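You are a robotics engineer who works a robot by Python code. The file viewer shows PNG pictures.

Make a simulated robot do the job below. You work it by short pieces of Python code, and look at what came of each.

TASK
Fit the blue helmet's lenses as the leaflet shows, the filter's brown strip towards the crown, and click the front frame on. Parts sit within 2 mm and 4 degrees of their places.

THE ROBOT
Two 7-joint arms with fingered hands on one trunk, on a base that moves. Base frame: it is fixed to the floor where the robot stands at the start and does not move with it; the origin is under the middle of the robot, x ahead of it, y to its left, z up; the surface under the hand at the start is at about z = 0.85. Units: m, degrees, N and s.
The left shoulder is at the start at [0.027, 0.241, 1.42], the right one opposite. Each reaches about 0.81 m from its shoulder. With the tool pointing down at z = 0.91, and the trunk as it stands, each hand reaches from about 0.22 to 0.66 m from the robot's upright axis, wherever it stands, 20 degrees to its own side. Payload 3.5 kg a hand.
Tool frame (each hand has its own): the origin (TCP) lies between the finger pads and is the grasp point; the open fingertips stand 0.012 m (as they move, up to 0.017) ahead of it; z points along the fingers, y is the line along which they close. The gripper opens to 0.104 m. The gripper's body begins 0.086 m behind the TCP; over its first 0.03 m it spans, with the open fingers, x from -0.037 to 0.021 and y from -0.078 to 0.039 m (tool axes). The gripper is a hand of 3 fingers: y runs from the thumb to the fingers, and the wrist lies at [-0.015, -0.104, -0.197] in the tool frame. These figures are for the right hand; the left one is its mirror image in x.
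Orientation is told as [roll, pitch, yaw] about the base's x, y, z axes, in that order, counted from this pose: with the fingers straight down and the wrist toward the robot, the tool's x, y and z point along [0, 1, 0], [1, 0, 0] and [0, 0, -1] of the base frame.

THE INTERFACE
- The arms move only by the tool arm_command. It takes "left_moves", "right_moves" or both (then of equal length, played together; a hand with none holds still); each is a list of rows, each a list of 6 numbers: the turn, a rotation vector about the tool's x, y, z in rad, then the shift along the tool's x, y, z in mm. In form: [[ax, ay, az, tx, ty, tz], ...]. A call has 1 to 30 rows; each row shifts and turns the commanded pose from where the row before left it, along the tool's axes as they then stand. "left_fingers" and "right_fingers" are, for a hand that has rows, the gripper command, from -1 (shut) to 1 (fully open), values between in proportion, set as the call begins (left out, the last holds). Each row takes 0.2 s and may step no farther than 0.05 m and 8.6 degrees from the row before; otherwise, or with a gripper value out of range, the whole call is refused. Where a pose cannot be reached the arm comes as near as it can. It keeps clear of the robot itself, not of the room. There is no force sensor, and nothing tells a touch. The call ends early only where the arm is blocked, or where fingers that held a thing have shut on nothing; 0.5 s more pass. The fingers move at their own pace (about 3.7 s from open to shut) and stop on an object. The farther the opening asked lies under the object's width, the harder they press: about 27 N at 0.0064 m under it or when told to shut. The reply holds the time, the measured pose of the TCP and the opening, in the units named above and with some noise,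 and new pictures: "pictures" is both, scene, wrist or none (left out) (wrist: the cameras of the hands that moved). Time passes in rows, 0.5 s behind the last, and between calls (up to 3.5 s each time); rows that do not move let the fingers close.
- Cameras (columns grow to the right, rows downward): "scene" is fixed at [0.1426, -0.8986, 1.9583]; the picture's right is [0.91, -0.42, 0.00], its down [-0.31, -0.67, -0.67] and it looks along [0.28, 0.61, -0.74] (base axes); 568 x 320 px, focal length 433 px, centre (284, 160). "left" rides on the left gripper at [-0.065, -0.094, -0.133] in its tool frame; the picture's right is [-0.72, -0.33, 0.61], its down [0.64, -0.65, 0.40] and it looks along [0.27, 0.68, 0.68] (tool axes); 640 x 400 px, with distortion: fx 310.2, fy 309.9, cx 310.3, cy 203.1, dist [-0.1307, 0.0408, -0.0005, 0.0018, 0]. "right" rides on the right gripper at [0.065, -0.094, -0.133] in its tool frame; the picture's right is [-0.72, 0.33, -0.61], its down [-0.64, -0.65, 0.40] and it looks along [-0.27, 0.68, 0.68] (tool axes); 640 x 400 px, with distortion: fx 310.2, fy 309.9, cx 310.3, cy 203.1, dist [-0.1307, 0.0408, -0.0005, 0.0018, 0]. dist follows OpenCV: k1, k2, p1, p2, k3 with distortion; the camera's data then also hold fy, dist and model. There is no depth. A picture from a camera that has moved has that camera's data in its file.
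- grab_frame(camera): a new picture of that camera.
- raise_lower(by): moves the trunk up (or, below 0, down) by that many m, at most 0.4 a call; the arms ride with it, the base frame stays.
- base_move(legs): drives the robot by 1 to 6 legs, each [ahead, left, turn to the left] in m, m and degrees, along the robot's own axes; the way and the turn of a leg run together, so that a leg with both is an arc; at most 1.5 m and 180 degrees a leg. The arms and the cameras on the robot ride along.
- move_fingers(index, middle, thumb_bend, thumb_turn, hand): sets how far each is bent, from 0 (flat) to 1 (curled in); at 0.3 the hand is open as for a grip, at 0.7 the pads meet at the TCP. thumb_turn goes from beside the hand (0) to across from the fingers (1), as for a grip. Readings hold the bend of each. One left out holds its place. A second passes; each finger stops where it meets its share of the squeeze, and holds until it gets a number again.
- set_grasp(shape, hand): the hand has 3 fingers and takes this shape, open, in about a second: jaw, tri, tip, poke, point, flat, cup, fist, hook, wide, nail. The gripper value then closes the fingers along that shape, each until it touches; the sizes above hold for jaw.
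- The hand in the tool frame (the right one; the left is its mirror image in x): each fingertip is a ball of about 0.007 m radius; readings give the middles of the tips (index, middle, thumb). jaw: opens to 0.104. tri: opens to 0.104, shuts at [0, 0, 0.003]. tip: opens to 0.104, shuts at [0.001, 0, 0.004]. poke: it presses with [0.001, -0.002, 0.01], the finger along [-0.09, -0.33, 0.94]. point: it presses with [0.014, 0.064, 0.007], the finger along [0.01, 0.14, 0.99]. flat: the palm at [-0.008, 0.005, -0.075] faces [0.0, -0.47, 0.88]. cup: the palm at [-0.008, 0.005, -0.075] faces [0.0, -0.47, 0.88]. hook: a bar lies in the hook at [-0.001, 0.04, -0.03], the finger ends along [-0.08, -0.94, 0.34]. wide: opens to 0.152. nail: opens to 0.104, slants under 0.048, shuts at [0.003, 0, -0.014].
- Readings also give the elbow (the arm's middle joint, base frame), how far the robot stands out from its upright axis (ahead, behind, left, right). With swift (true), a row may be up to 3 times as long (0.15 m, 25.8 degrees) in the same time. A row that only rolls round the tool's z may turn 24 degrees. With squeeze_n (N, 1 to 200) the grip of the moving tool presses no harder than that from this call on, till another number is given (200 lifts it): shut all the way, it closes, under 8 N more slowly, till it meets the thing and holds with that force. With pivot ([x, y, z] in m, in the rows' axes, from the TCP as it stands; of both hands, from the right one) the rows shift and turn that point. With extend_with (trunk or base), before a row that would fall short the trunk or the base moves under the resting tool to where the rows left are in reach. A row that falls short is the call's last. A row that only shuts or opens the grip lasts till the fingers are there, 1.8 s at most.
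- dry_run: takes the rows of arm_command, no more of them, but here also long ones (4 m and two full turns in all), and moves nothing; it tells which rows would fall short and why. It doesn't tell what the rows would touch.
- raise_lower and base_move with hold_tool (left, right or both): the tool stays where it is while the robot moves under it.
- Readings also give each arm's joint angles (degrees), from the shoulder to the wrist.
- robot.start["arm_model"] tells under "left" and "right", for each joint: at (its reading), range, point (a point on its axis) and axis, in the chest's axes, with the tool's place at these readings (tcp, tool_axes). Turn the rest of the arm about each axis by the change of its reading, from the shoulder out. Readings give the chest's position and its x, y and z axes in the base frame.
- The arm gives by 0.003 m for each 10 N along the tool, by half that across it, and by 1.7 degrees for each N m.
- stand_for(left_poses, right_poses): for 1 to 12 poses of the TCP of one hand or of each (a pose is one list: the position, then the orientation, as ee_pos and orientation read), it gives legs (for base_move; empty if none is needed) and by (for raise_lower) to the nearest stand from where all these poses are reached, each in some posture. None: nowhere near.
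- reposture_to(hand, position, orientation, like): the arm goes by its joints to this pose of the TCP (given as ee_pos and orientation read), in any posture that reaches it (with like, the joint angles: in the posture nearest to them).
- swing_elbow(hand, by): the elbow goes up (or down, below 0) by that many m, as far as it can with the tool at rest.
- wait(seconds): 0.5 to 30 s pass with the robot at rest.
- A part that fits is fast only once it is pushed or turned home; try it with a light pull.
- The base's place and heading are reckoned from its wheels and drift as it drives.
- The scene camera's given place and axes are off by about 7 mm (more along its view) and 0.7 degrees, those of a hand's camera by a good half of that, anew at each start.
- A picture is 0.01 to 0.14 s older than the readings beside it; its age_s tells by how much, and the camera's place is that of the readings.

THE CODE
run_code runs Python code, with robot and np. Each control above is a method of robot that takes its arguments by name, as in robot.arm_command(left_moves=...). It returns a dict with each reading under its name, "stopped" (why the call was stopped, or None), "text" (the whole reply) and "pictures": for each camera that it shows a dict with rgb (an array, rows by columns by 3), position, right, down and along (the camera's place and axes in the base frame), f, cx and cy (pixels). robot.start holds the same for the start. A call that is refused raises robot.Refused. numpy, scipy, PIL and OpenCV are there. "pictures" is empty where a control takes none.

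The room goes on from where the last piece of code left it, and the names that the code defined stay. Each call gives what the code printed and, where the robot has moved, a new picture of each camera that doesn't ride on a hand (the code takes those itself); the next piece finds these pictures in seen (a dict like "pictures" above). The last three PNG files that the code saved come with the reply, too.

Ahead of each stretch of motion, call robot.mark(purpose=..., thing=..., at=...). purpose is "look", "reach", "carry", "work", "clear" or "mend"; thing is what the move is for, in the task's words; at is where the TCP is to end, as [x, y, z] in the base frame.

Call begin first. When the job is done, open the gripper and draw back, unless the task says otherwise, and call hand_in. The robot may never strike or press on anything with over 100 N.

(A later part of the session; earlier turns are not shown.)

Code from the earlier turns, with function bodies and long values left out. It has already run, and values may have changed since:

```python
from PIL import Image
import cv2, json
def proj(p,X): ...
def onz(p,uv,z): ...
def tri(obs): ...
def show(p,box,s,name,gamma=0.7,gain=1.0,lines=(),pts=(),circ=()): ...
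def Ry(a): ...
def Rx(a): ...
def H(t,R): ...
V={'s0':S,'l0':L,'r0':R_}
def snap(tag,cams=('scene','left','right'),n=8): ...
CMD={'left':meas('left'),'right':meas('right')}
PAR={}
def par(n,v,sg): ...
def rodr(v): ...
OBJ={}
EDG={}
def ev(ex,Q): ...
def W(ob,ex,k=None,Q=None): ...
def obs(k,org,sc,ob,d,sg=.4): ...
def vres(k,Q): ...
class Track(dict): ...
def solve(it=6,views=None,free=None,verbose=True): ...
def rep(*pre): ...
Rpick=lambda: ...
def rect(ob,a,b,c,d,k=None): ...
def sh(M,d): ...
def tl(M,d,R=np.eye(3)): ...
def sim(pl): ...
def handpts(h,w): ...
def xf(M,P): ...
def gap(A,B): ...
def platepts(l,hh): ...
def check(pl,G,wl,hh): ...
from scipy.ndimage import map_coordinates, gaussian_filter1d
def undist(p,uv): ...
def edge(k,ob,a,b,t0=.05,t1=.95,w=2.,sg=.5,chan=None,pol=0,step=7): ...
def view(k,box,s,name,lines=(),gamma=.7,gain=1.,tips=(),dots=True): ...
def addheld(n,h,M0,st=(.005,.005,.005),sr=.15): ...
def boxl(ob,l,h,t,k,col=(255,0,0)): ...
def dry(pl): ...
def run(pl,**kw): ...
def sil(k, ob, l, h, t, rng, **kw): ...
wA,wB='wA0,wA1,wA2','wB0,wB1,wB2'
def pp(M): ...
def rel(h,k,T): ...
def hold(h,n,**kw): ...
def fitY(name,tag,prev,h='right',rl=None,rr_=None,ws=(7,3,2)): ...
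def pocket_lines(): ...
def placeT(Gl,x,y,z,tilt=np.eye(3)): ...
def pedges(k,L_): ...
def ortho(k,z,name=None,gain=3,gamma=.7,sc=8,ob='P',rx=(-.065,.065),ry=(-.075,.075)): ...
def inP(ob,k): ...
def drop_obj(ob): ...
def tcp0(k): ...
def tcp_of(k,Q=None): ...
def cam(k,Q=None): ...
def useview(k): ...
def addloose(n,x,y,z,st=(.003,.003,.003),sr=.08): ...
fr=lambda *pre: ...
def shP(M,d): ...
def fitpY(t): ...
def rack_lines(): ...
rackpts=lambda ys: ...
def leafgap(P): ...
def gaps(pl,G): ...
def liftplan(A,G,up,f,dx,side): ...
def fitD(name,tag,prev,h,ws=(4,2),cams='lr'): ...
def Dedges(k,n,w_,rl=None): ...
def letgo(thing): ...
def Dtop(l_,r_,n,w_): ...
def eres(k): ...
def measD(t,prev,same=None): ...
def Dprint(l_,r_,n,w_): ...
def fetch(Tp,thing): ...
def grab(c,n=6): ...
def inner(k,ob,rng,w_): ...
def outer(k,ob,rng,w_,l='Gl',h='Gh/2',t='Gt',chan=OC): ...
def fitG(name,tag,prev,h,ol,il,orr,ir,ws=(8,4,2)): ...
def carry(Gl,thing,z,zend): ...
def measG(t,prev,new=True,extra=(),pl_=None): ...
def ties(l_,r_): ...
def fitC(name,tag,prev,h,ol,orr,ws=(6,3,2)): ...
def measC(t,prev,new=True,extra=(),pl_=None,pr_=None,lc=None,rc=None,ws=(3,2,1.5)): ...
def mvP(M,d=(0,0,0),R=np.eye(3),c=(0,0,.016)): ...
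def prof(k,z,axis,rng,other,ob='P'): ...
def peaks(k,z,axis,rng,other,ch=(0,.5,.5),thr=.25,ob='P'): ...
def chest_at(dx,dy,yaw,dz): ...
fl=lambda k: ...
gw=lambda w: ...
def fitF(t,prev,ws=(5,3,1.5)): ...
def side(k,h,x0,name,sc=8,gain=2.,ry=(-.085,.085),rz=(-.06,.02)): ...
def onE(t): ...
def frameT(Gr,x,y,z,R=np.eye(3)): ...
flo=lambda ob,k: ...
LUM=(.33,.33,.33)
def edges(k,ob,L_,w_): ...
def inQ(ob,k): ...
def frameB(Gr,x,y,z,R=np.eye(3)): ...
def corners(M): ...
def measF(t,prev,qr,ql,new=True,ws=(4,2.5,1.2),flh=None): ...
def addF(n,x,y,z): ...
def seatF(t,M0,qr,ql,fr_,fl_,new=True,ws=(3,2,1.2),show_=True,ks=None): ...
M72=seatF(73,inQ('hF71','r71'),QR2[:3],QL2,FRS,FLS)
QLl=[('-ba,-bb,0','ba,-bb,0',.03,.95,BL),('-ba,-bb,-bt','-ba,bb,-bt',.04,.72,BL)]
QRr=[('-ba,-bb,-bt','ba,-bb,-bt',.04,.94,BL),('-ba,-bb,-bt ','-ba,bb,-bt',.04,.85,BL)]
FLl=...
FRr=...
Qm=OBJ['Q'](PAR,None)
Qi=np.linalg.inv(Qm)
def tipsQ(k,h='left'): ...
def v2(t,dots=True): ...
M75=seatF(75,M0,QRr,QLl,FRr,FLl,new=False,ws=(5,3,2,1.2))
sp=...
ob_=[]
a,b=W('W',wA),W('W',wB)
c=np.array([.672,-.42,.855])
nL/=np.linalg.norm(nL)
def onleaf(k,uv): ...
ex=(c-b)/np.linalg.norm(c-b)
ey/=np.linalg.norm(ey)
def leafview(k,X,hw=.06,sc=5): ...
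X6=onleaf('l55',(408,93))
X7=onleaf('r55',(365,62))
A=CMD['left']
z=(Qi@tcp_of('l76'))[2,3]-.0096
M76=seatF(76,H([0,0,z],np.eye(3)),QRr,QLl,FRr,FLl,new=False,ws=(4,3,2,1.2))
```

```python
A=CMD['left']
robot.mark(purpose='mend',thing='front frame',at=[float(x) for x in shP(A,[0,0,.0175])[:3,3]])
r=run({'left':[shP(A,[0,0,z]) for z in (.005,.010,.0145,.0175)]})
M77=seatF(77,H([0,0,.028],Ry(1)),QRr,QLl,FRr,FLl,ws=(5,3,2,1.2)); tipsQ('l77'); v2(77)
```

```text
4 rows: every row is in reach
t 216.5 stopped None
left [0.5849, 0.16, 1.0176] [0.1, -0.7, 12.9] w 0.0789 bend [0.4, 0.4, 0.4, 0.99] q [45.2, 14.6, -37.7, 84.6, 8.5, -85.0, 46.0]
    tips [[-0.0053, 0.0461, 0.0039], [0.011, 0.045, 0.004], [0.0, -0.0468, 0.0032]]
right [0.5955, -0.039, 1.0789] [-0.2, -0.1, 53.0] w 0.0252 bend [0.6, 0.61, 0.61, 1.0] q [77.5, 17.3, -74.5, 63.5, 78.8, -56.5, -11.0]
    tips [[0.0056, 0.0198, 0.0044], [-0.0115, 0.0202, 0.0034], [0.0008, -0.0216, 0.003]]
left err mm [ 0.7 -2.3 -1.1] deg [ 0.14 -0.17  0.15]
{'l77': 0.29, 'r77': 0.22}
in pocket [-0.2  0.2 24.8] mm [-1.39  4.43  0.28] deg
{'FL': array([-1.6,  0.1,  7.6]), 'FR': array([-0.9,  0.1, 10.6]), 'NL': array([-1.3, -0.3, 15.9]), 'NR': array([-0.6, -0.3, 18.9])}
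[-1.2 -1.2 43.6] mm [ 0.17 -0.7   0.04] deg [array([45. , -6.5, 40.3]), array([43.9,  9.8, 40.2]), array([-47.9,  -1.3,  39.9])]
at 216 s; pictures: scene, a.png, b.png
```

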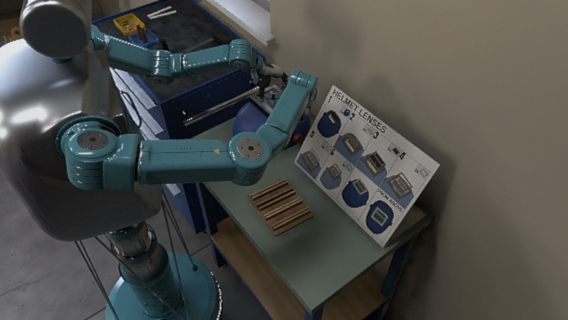

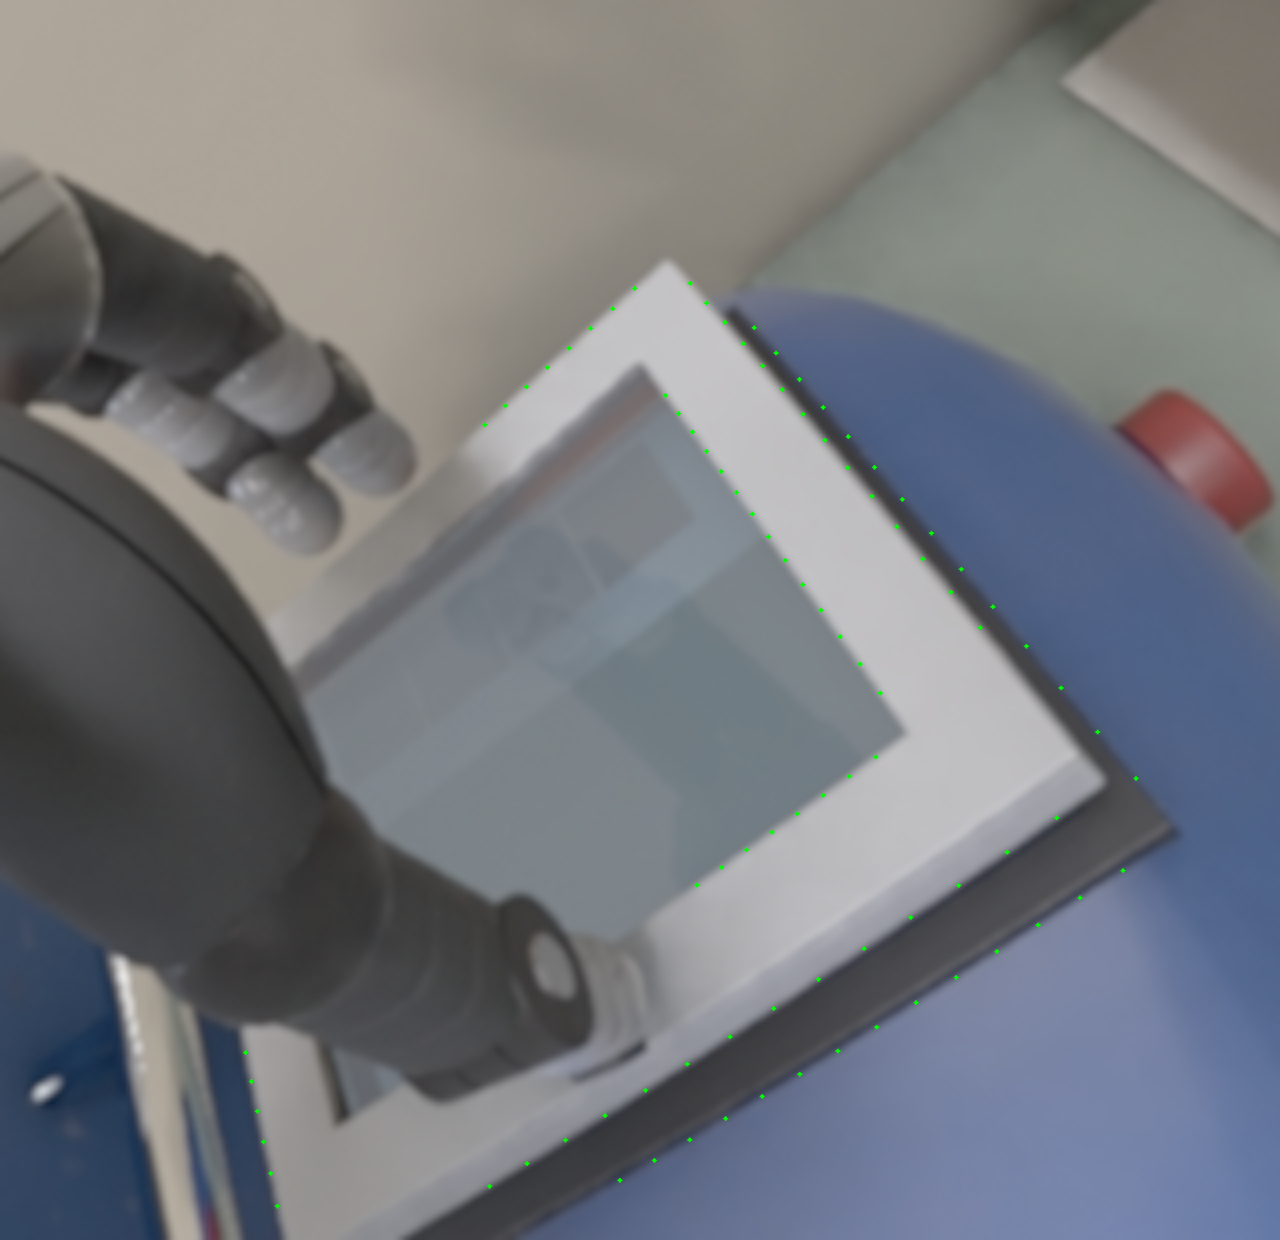

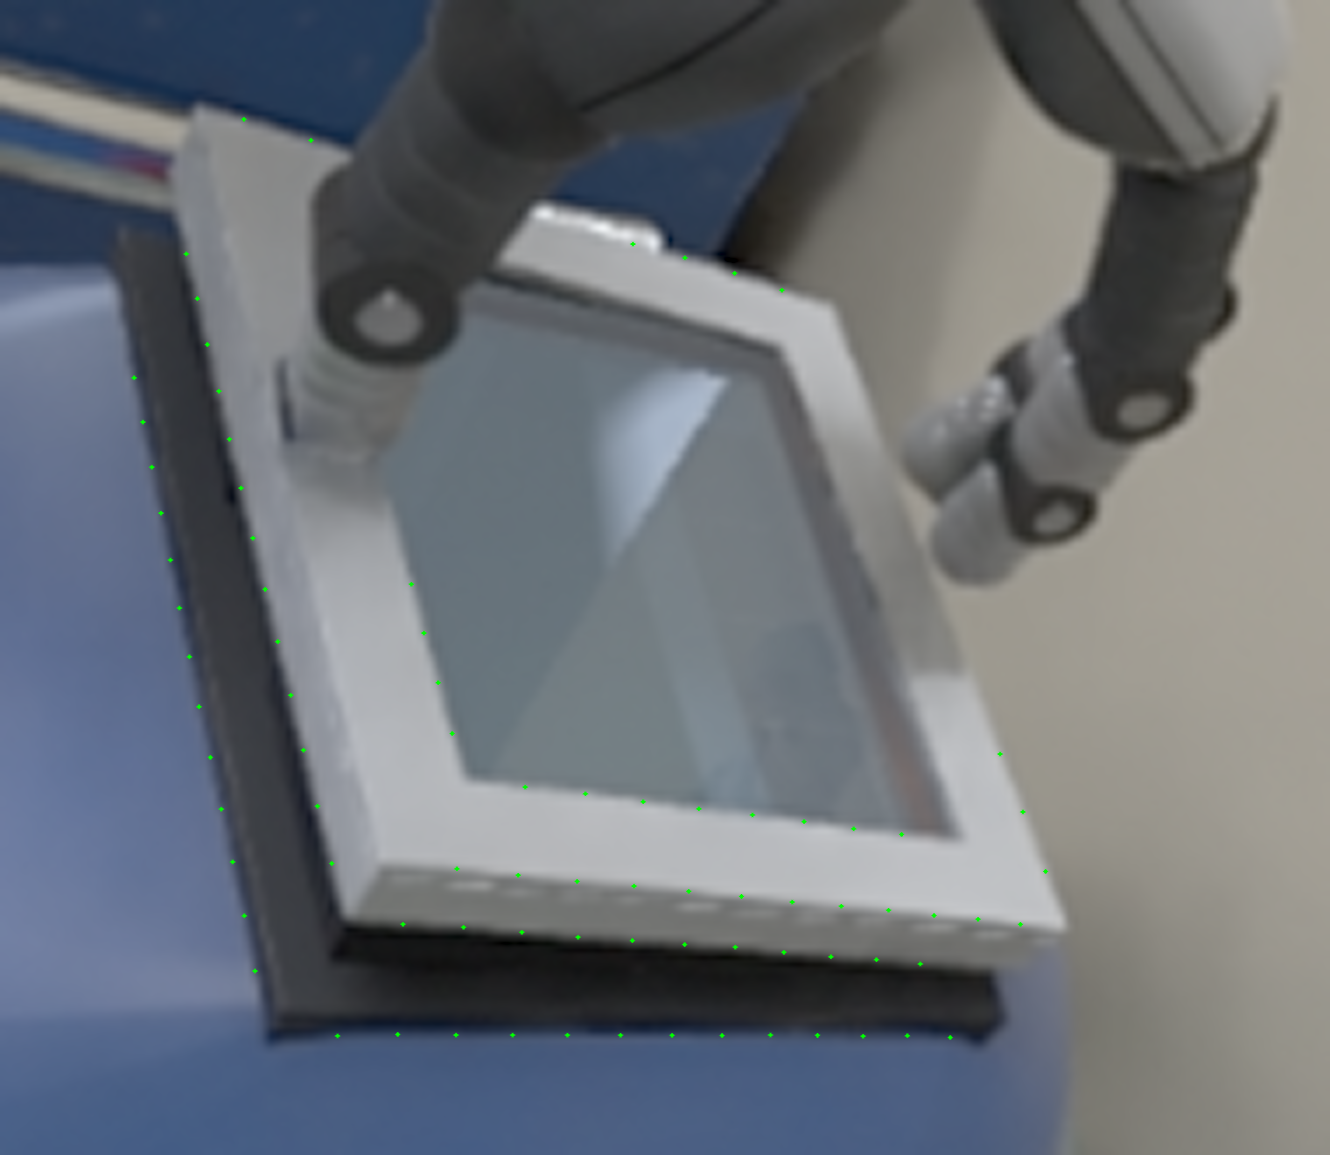

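```python
A=CMD['left']; cth=(-.0479,-.0013,.0399)
def mvQ(M,d=(0,0,0),R=np.eye(3),c=(0,0,.03)):
    c=np.array(c,float); return Qm@H(c+np.array(d),R)@H(-c,np.eye(3))@Qi@M
r=run({'left':[mvQ(A,[-.0005,.0005,-.0015],Ry(-2),cth),mvQ(A,[-.001,.001,-.004],Ry(-4),cth),mvQ(A,[-.001,.001,-.006],Ry(-4),cth),mvQ(A,[-.001,.001,-.008],Ry(-4),cth)]})
snap(78,('left','right')); useview('l78'); useview('r78'); addF('tmp',0,0,.029)
view('l78',(210,90,530,400),4,'a.png',gamma=.6,gain=1.1,lines=flo('tmp','l78')); view('r78',(120,10,310,175),7,'b.png',gamma=.6,gain=1.2,lines=flo('tmp','r78')); tipsQ('l78')
```

```text
4 rows: every row is in reach
t 217.7 stopped None
left [0.5836, 0.1627, 1.0137] [0.2, -4.8, 12.7] w 0.079 bend [0.4, 0.4, 0.4, 0.99] q [42.4, 15.9, -38.7, 88.0, 4.9, -82.6, 48.1]
    tips [[-0.0053, 0.0461, 0.0039], [0.011, 0.045, 0.004], [0.0014, -0.0478, 0.0029]]
right [0.5952, -0.0388, 1.0788] [-0.2, -0.1, 53.0] w 0.0252 bend [0.6, 0.61, 0.61, 1.0] q [77.5, 17.3, -74.5, 63.4, 78.8, -56.5, -11.1]
    tips [[0.0056, 0.0198, 0.0044], [-0.0115, 0.0202, 0.0034], [0.0008, -0.0216, 0.003]]
left err mm [ 1.  -0.2 -0.2] deg [ 0.25 -0.25 -0.04]
[-3.1  0.7 39.4] mm [ 0.17 -4.86 -0.07] deg [array([43.2, -4.6, 39.4]), array([42.1, 11.7, 39.2]), array([-50.4,   2.2,  32.4])]
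at 218 s; pictures: scene, a.png, b.png
```

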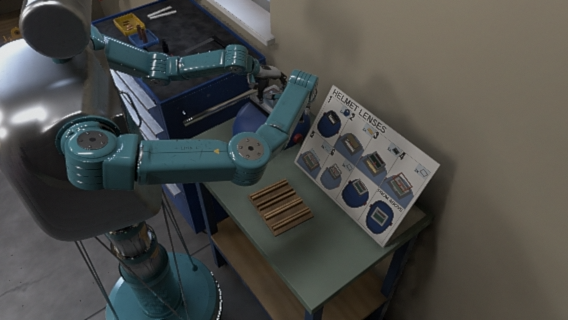

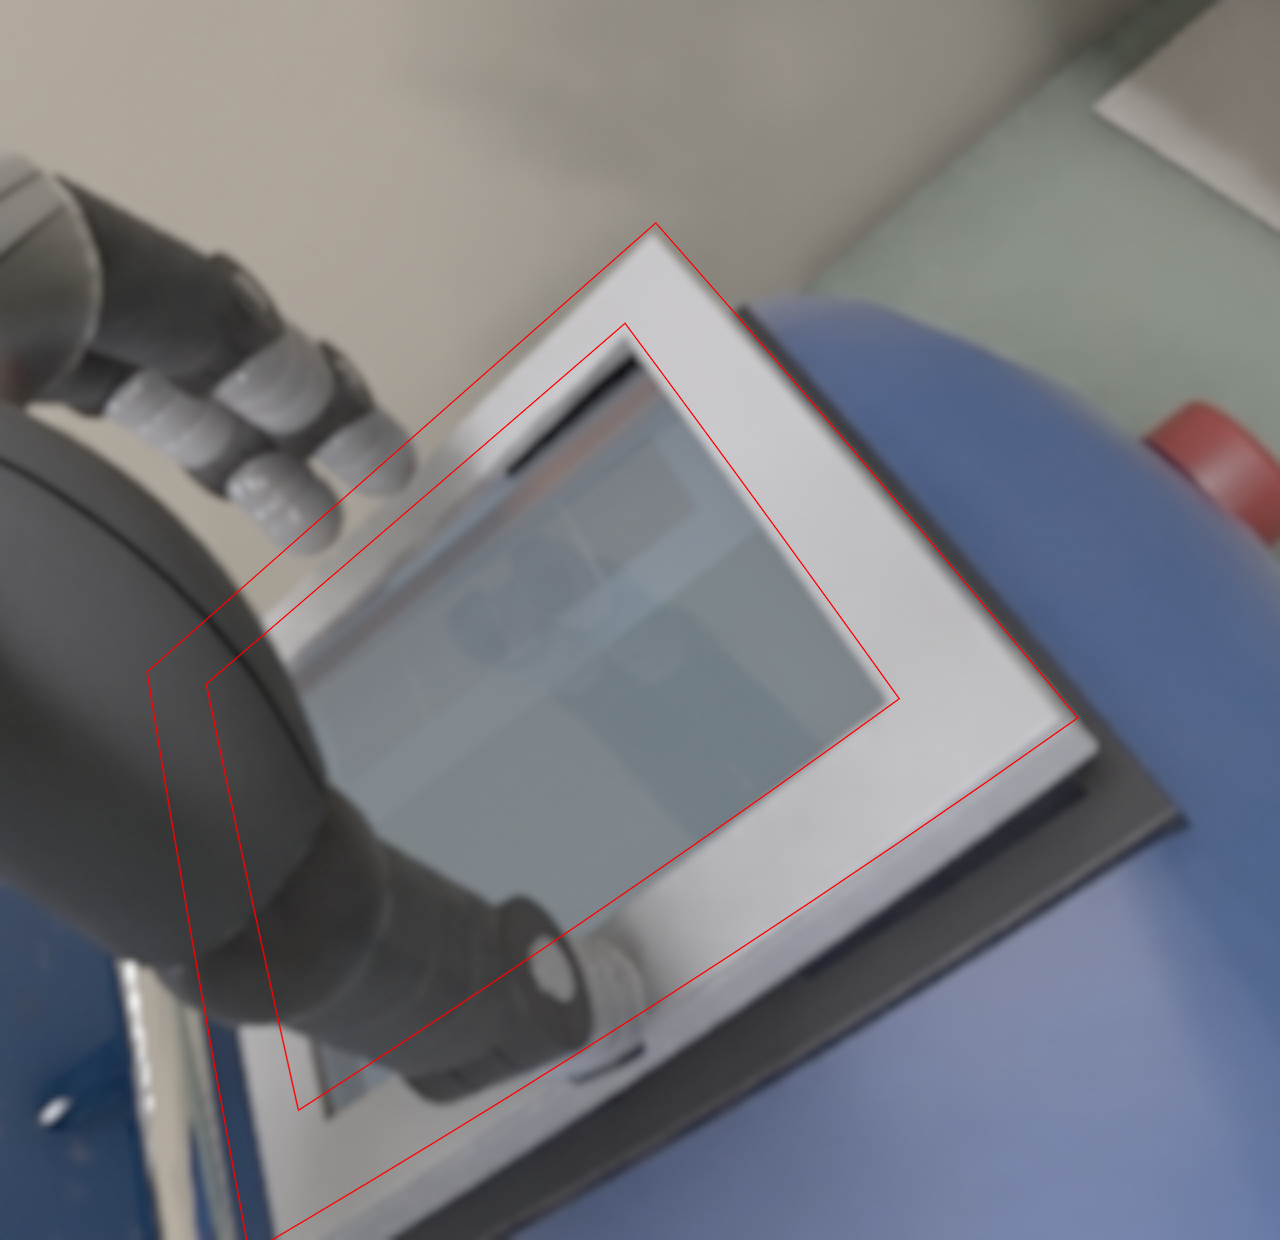

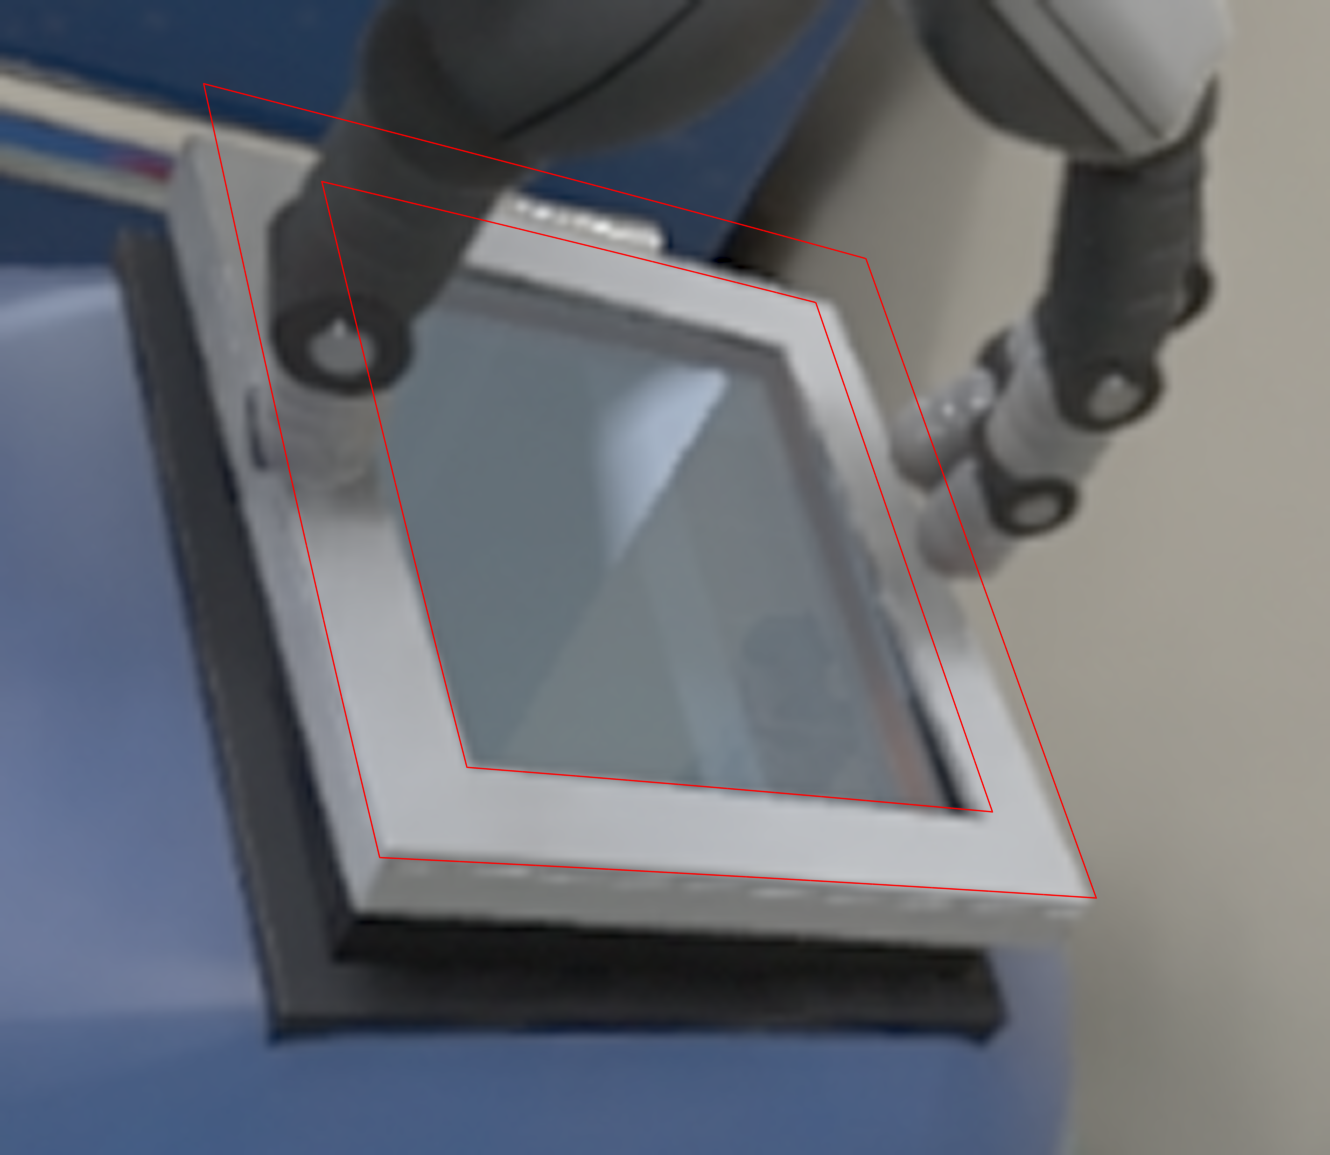

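```python
M78=seatF(78,H([0,0,.0248],Rx(-4.3)@Ry(1.7)),QRr,QLl,FRr[:6]+[('-fa,fb,0 ','fa,fb,0',.72,.95,LUM)],FLl,new=False,ws=(6,4,3,2,1.2)); tipsQ('l78'); v2(78)
print(np.degrees(np.arccos(M78[2,2])))
```

```text
{'l78': 0.41, 'r78': 0.22}
in pocket [-0.7  0.6 25.9] mm [-4.3   2.11  0.32] deg
{'FL': array([-1.6, -0.3,  7.6]), 'FR': array([-0.7,  0.1, 17.1]), 'NL': array([-1.5, -0.7, 11.6]), 'NR': array([-0.6, -0.3, 21.1])}
[-3.   0.4 39.8] mm [ 0.17 -4.86 -0.05] deg [array([43.3, -4.9, 39.8]), array([42.2, 11.4, 39.7]), array([-50.4,   1.9,  32.9])]
4.788465034978636
at 218 s; pictures: a.png, b.png
```

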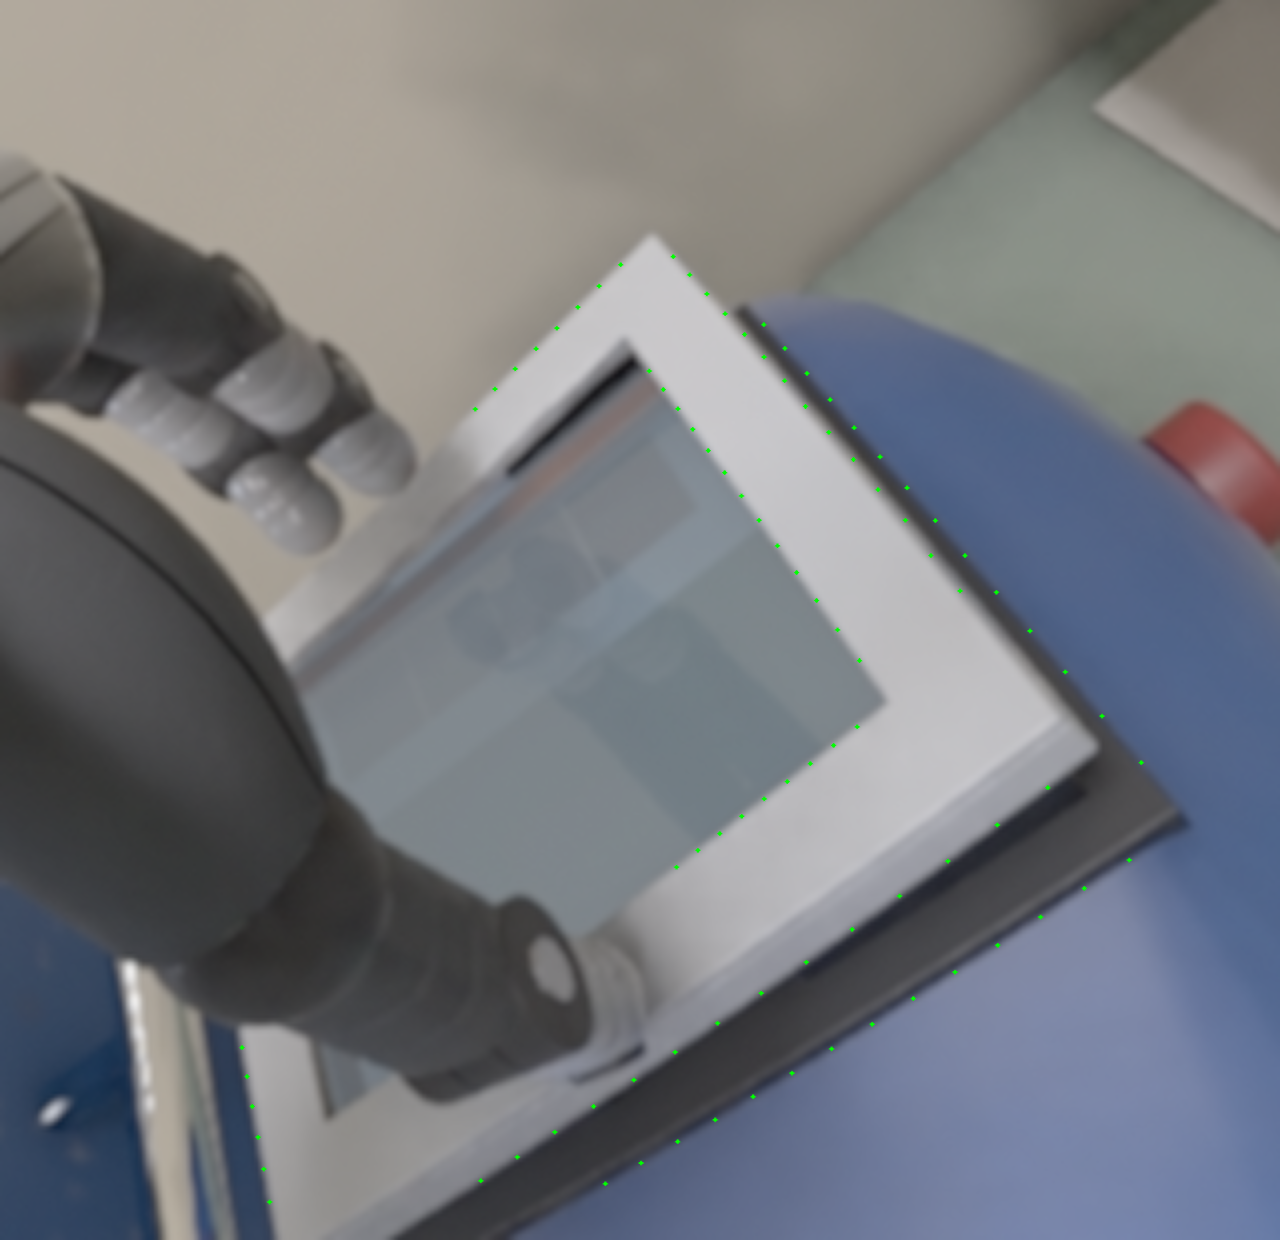

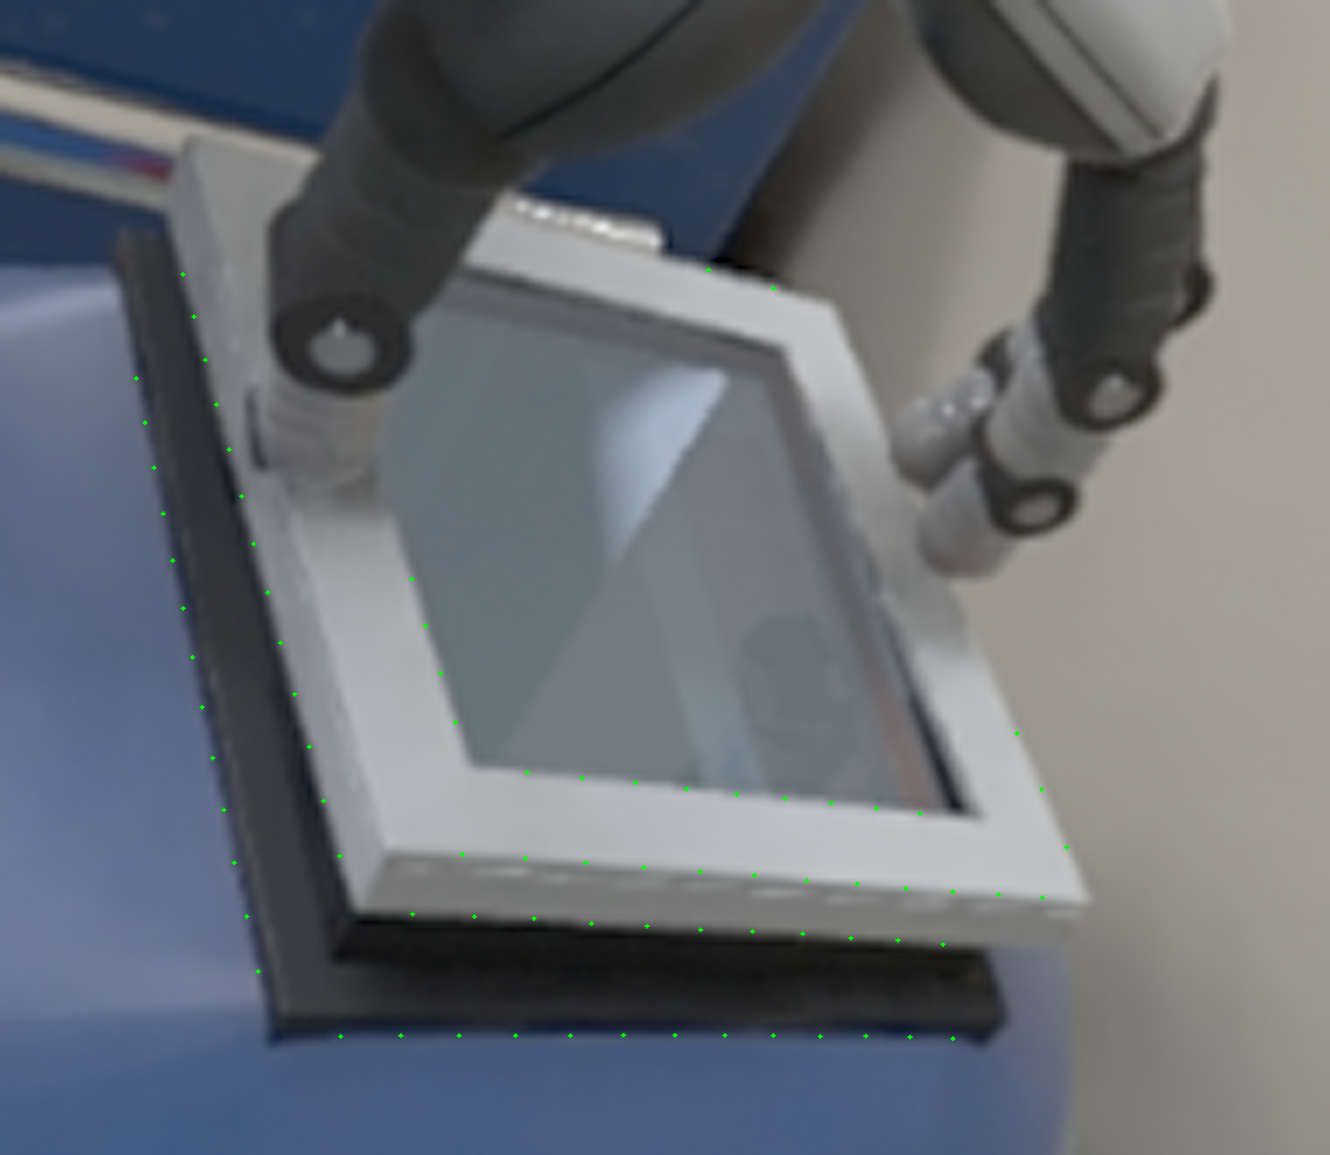

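```python
A=CMD['left']
r=run({'left':[mvQ(A,[.0005*i,-.0005*i,-.00135*i]) for i in (1,2,3)]})
snap(79,('left','right')); useview('l79'); useview('r79')
def score(M,ks):
    s=0
    for k,L_ in ks:
        p=cam(k); g=p.setdefault('grad',None)
        if g is None:
            im=cv2.GaussianBlur(p['rgbf'].mean(2),(0,0),1.2); g=np.hypot(cv2.Sobel(im,cv2.CV_32F,1,0),cv2.Sobel(im,cv2.CV_32F,0,1)); GRD[k]=np.sqrt(g)
    return s
def coarse(t,fl_=None,fr_=None):
    Qm=OBJ['Q'](PAR,None); D=[]
    for k,L_ in ((f'l{t}',fl_ or FLl),(f'r{t}',fr_ or FRr)):
        p=cam(k); im=cv2.GaussianBlur(p['rgbf'].mean(2),(0,0),1.3); g=np.sqrt(np.hypot(cv2.Sobel(im,cv2.CV_32F,1,0),cv2.Sobel(im,cv2.CV_32F,0,1)))
        X=np.concatenate([np.array(ev(f'({a})',PAR),float)+np.outer(np.linspace(t0,t1,6),np.array(ev(f'({b})',PAR),float)-np.array(ev(f'({a})',PAR),float)) for a,b,t0,t1,_ in L_]); D.append((p,g,X))
    Ms=[H([-.0003,.0002,z],Rx(a)@Ry(b)) for z in np.arange(.016,.034,.001) for a in np.arange(-5,5.1,1) for b in np.arange(-5,5.1,1)]
    MM=np.array([Qm@M for M in Ms]); s=np.zeros(len(Ms))
    for p,g,X in D:
        Y=np.einsum('nij,kj->nki',MM[:,:3,:3],X)+MM[:,None,:3,3]; uv=proj(p,Y.reshape(-1,3))-.5
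        s+=map_coordinates(g,[uv[:,1],uv[:,0]],order=1).reshape(len(Ms),-1).sum(1)
    return Ms[int(np.argmax(s))]
def look(t,new=True):
    if new: snap(t,('left','right'))
    for k,L_ in ((f'l{t}',QLl),(f'r{t}',QRr)): useview(k); edges(k,'Q',L_,3)
    solve(3,views=[f'l{t}',f'r{t}'],free=fr('v_'),verbose=False)
    M=seatF(t,coarse(t),QRr,QLl,FRr,FLl,new=False); tipsQ(f'l{t}'); print('tilt',round(float(np.degrees(np.arccos(M[2,2]))),2)); v2(t); return M
M79=look(79,False)
```

```text
3 rows: every row is in reach
t 218.8 stopped None
left [0.5863, 0.1628, 1.0118] [0.2, -4.6, 12.9] w 0.0789 bend [0.4, 0.4, 0.4, 0.99] q [43.4, 16.3, -40.0, 86.9, 5.8, -82.1, 48.9]
    tips [[-0.0053, 0.0461, 0.0039], [0.011, 0.045, 0.004], [0.0013, -0.0485, 0.0029]]
right [0.5948, -0.0384, 1.079] [-0.2, -0.1, 53.0] w 0.0252 bend [0.6, 0.61, 0.61, 1.0] q [77.5, 17.3, -74.5, 63.5, 78.8, -56.5, -11.0]
    tips [[0.0056, 0.0198, 0.0044], [-0.0115, 0.0202, 0.0034], [0.0008, -0.0216, 0.003]]
left err mm [1.9 1.  2. ] deg [ 0.21 -0.05  0.16]
{'l79': 0.24, 'r79': 0.25}
in pocket [-0.7  1.1 26.1] mm [-5.54  1.16  0.4 ] deg
{'FL': array([-1.4,  0. ,  7.4]), 'FR': array([-0.4,  0.6, 19.6]), 'NL': array([-1.4, -0.6,  9.6]), 'NR': array([-0.4, -0. , 21.8])}
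[-1.  -0.5 37.8] mm [ 0.25 -4.64  0.03] deg [array([45.3, -5.8, 37.6]), array([44.1, 10.5, 37.5]), array([-49.1,   0.8,  31. ])]
tilt 5.66
at 219 s; pictures: scene, a.png, b.png
```

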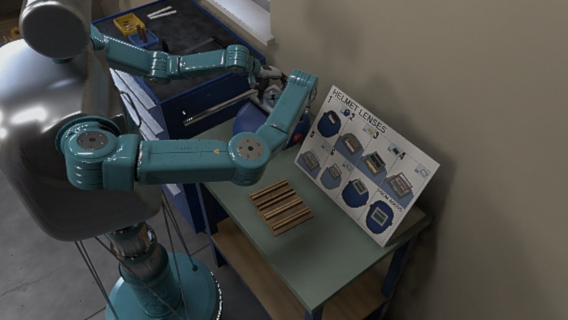

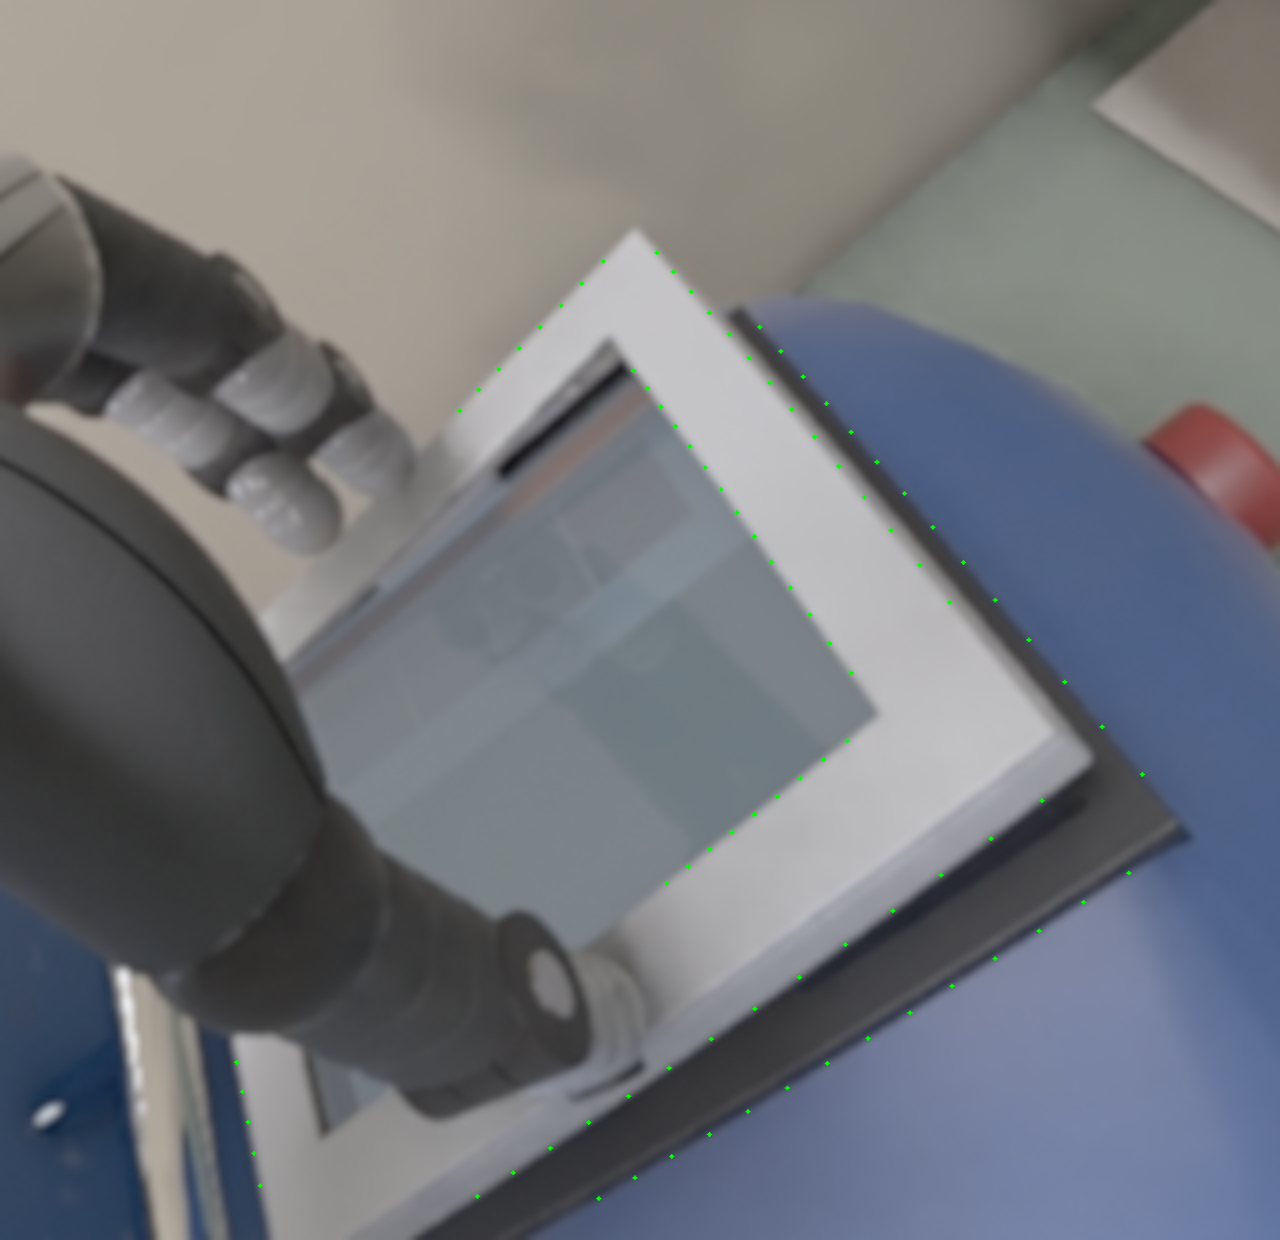

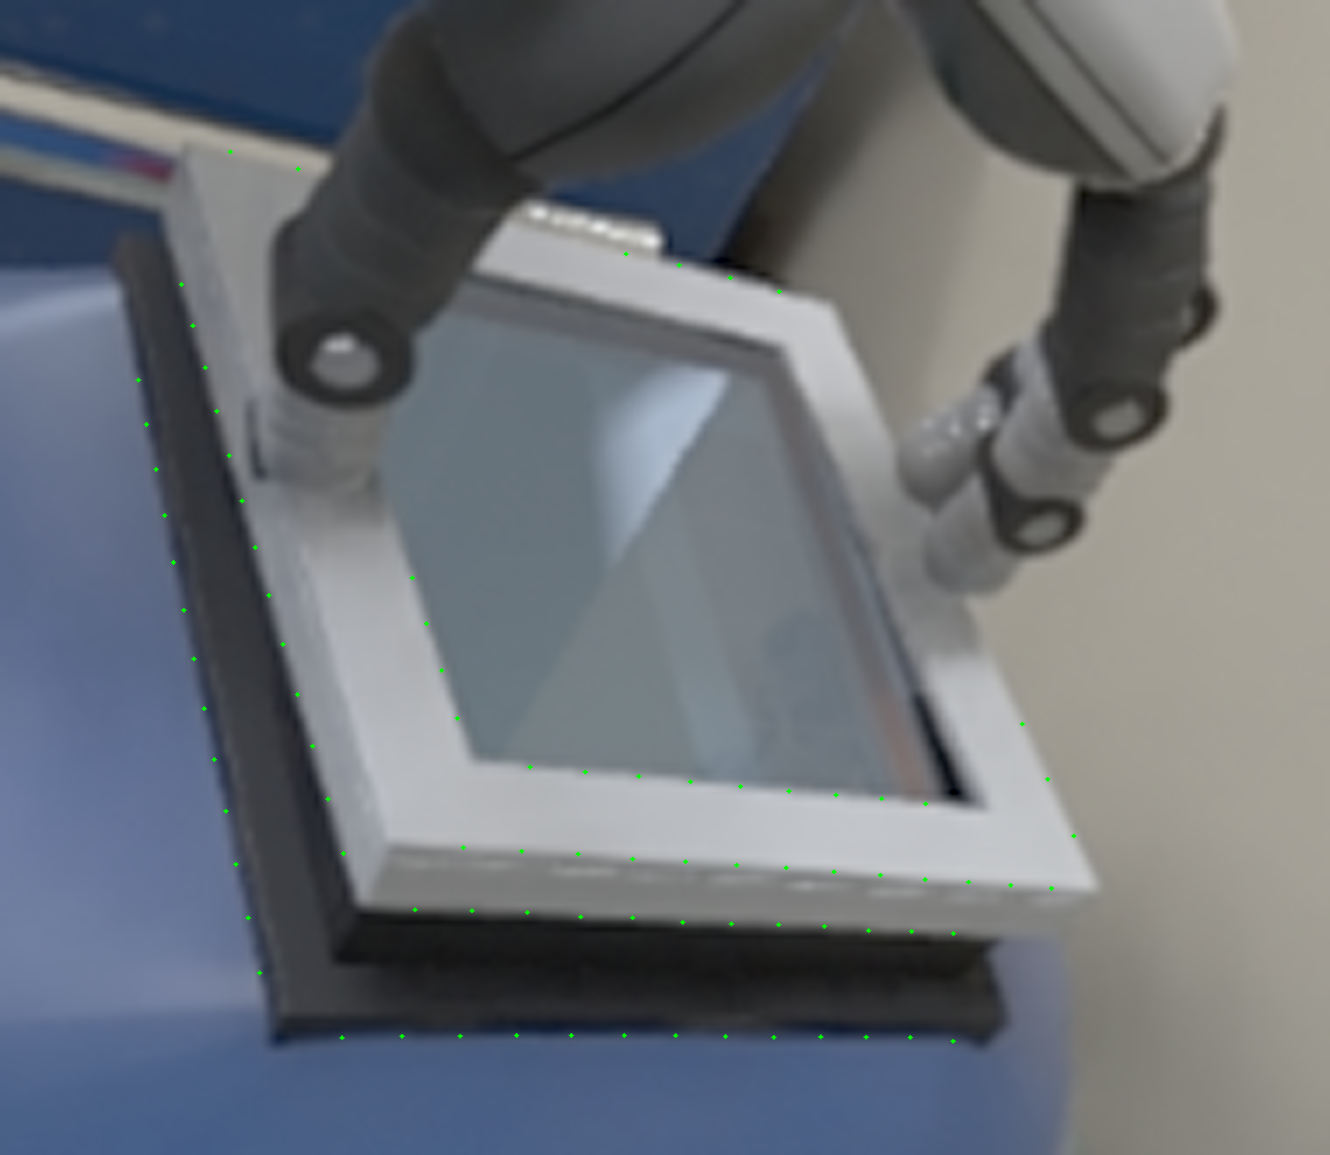

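```python
Ms=[inQ('hF70','r70'),inQ('hF71','r71'),M72,inQ('pF74','l74'),M75,M76,M77,M78,M79]
A_=np.array([[M[2,0],M[2,1],-1] for M in Ms]); b_=-np.array([M[2,3] for M in Ms]); s=np.linalg.lstsq(A_,b_,rcond=None)[0]; print(s*1000,(A_@s-b_).round(5)*1000)
print([np.round((M@[s[0],s[1],-.012,1])[:3]*1000,1) for M in Ms])
def spot(k,X,ob='P',hw=30,s=10,gain=2.5):
    Xw=(OBJ[ob](PAR,k)@np.r_[X,1])[:3]; u=proj(cam(k),Xw).astype(int); p=cam(k)
    im=np.pad(p['rgbf'],((hw,hw),(hw,hw),(0,0)))[u[1]:u[1]+2*hw,u[0]:u[0]+2*hw]; im=cv2.resize(im,None,fx=s,fy=s,interpolation=cv2.INTER_CUBIC)
    im=np.ascontiguousarray((255*np.clip(im*gain/255,0,1)**.6).astype(np.uint8)); cv2.putText(im,k,(5,20),0,.7,(255,0,0),2); return im
X=(-.0494,-.0163,.015)
Image.fromarray(np.vstack([np.hstack([spot(k,X,s=7) for k in ks]) for ks in (('l55','l48','l38'),('l25','l16','l15'),('r48','r16','r18'))])).save('a.png')
```

```text
[-46.2801 -17.2632  28.7891] [ 0.34  0.29 -0.24 -0.31  0.07 -0.18 -0.01  0.1  -0.07]
[array([-46. , -15.3,  17.2]), array([-46. , -15.1,  17.1]), array([-47.2, -16.7,  16.6]), array([-46.8, -17.4,  16.5]), array([-46.8, -17.5,  16.9]), array([-46.8, -17.4,  16.6]), array([-47.2, -17.6,  16.8]), array([-47.2, -17.7,  16.9]), array([-47. , -17.5,  16.8])]
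at 219 s; pictures: a.png
```

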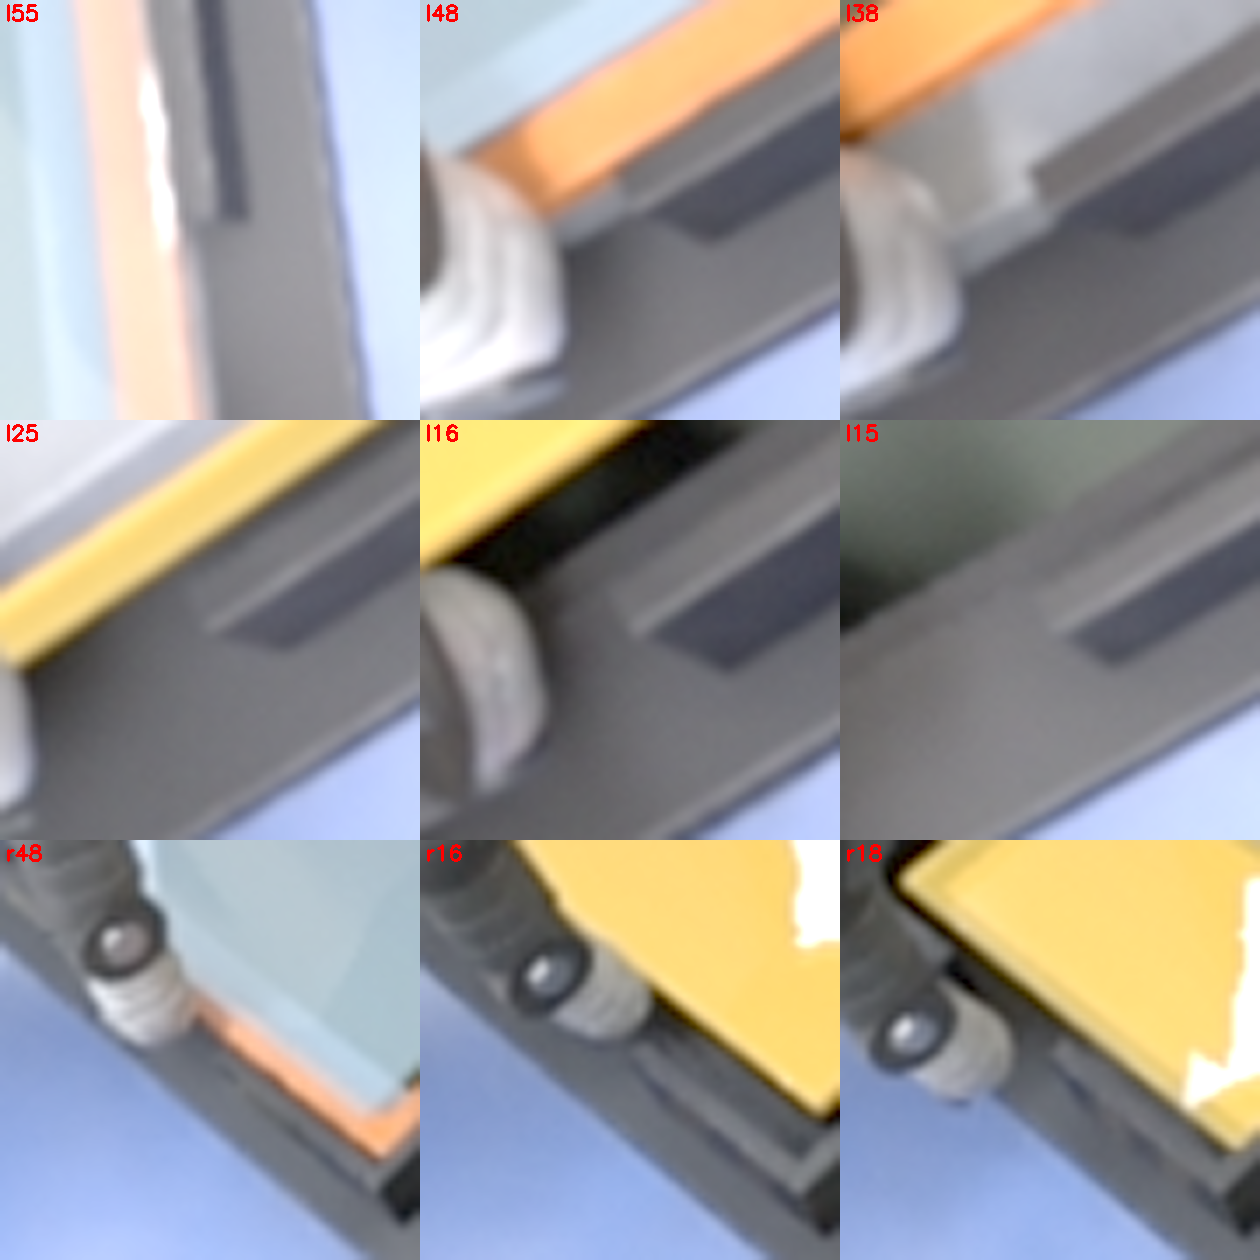

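```python
def free6(base,ks,L_,name):
    drop_obj(name)
    for i in range(6): par(f'{name}_{i}',0,.005 if i<3 else .1)
    M0=OBJ[base](PAR,None)
    OBJ[name]=lambda Q,k:M0@H([Q[f'{name}_{i}'] for i in range(3)],rodr([Q[f'{name}_{i}'] for i in range(3,6)]))
    for k in ks:
        for (ob,ex_),v in list(EDG[k].items()):
            if ob==base: EDG[k][(name,ex_)]=v
    solve(6,views=ks,free=fr(name+'_'),verbose=False); print(ks,pp(np.linalg.inv(M0)@OBJ[name](PAR,None))); drop_obj(name)
for k in ('r55','r56','r57'): free6('F',[k],None,'tF')
for k in ('r59','r60','r61'): free6('E',[k],None,'tF')
def spotF(k,ob,X,hw=30,s=10,gain=1.6): return spot(k,X,ob,hw,s,gain)
Image.fromarray(np.vstack([np.hstack([spotF(k,o,(-.05,-.01,-.012),hw=hw,s=600//(2*hw)) for k,o,hw in ks]) for ks in ((('l79','pF79',60),('r79','pF79',30)),(('r73','pF73',60),('l73','pF73',30)))])).save('a.png')
p=cam('s66'); u=proj(p,OBJ['hF66'](PAR,'r66')[:3,3]).astype(int); show(p,(u[0]-30,u[1]-25,u[0]+30,u[1]+30),16,'b.png',gamma=.6,gain=1.5)
p=cam('s63'); u=proj(p,OBJ['hF63'](PAR,'r63')[:3,3]).astype(int); show(p,(u[0]-40,u[1]-30,u[0]+40,u[1]+35),13,'c.png',gamma=.6,gain=1.5)
```

```text
['r55'] [ 0.1 -0.  -0.2] mm [ 0.05 -0.19  0.  ] deg
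['r56'] [ 0.1 -0.  -0.4] mm [ 0.09 -0.18 -0.05] deg
['r57'] [ 0.2 -0.  -0.4] mm [ 0.06 -0.23 -0.01] deg
['r59'] [-0.1  0.   0.2] mm [-0.13  0.15 -0.05] deg
['r60'] [-0.6  0.2  0. ] mm [0.04 0.05 0.06] deg
['r61'] [-0.2  0.   0.2] mm [-0.1   0.1  -0.03] deg
at 219 s; pictures: a.png, b.png, c.png
```

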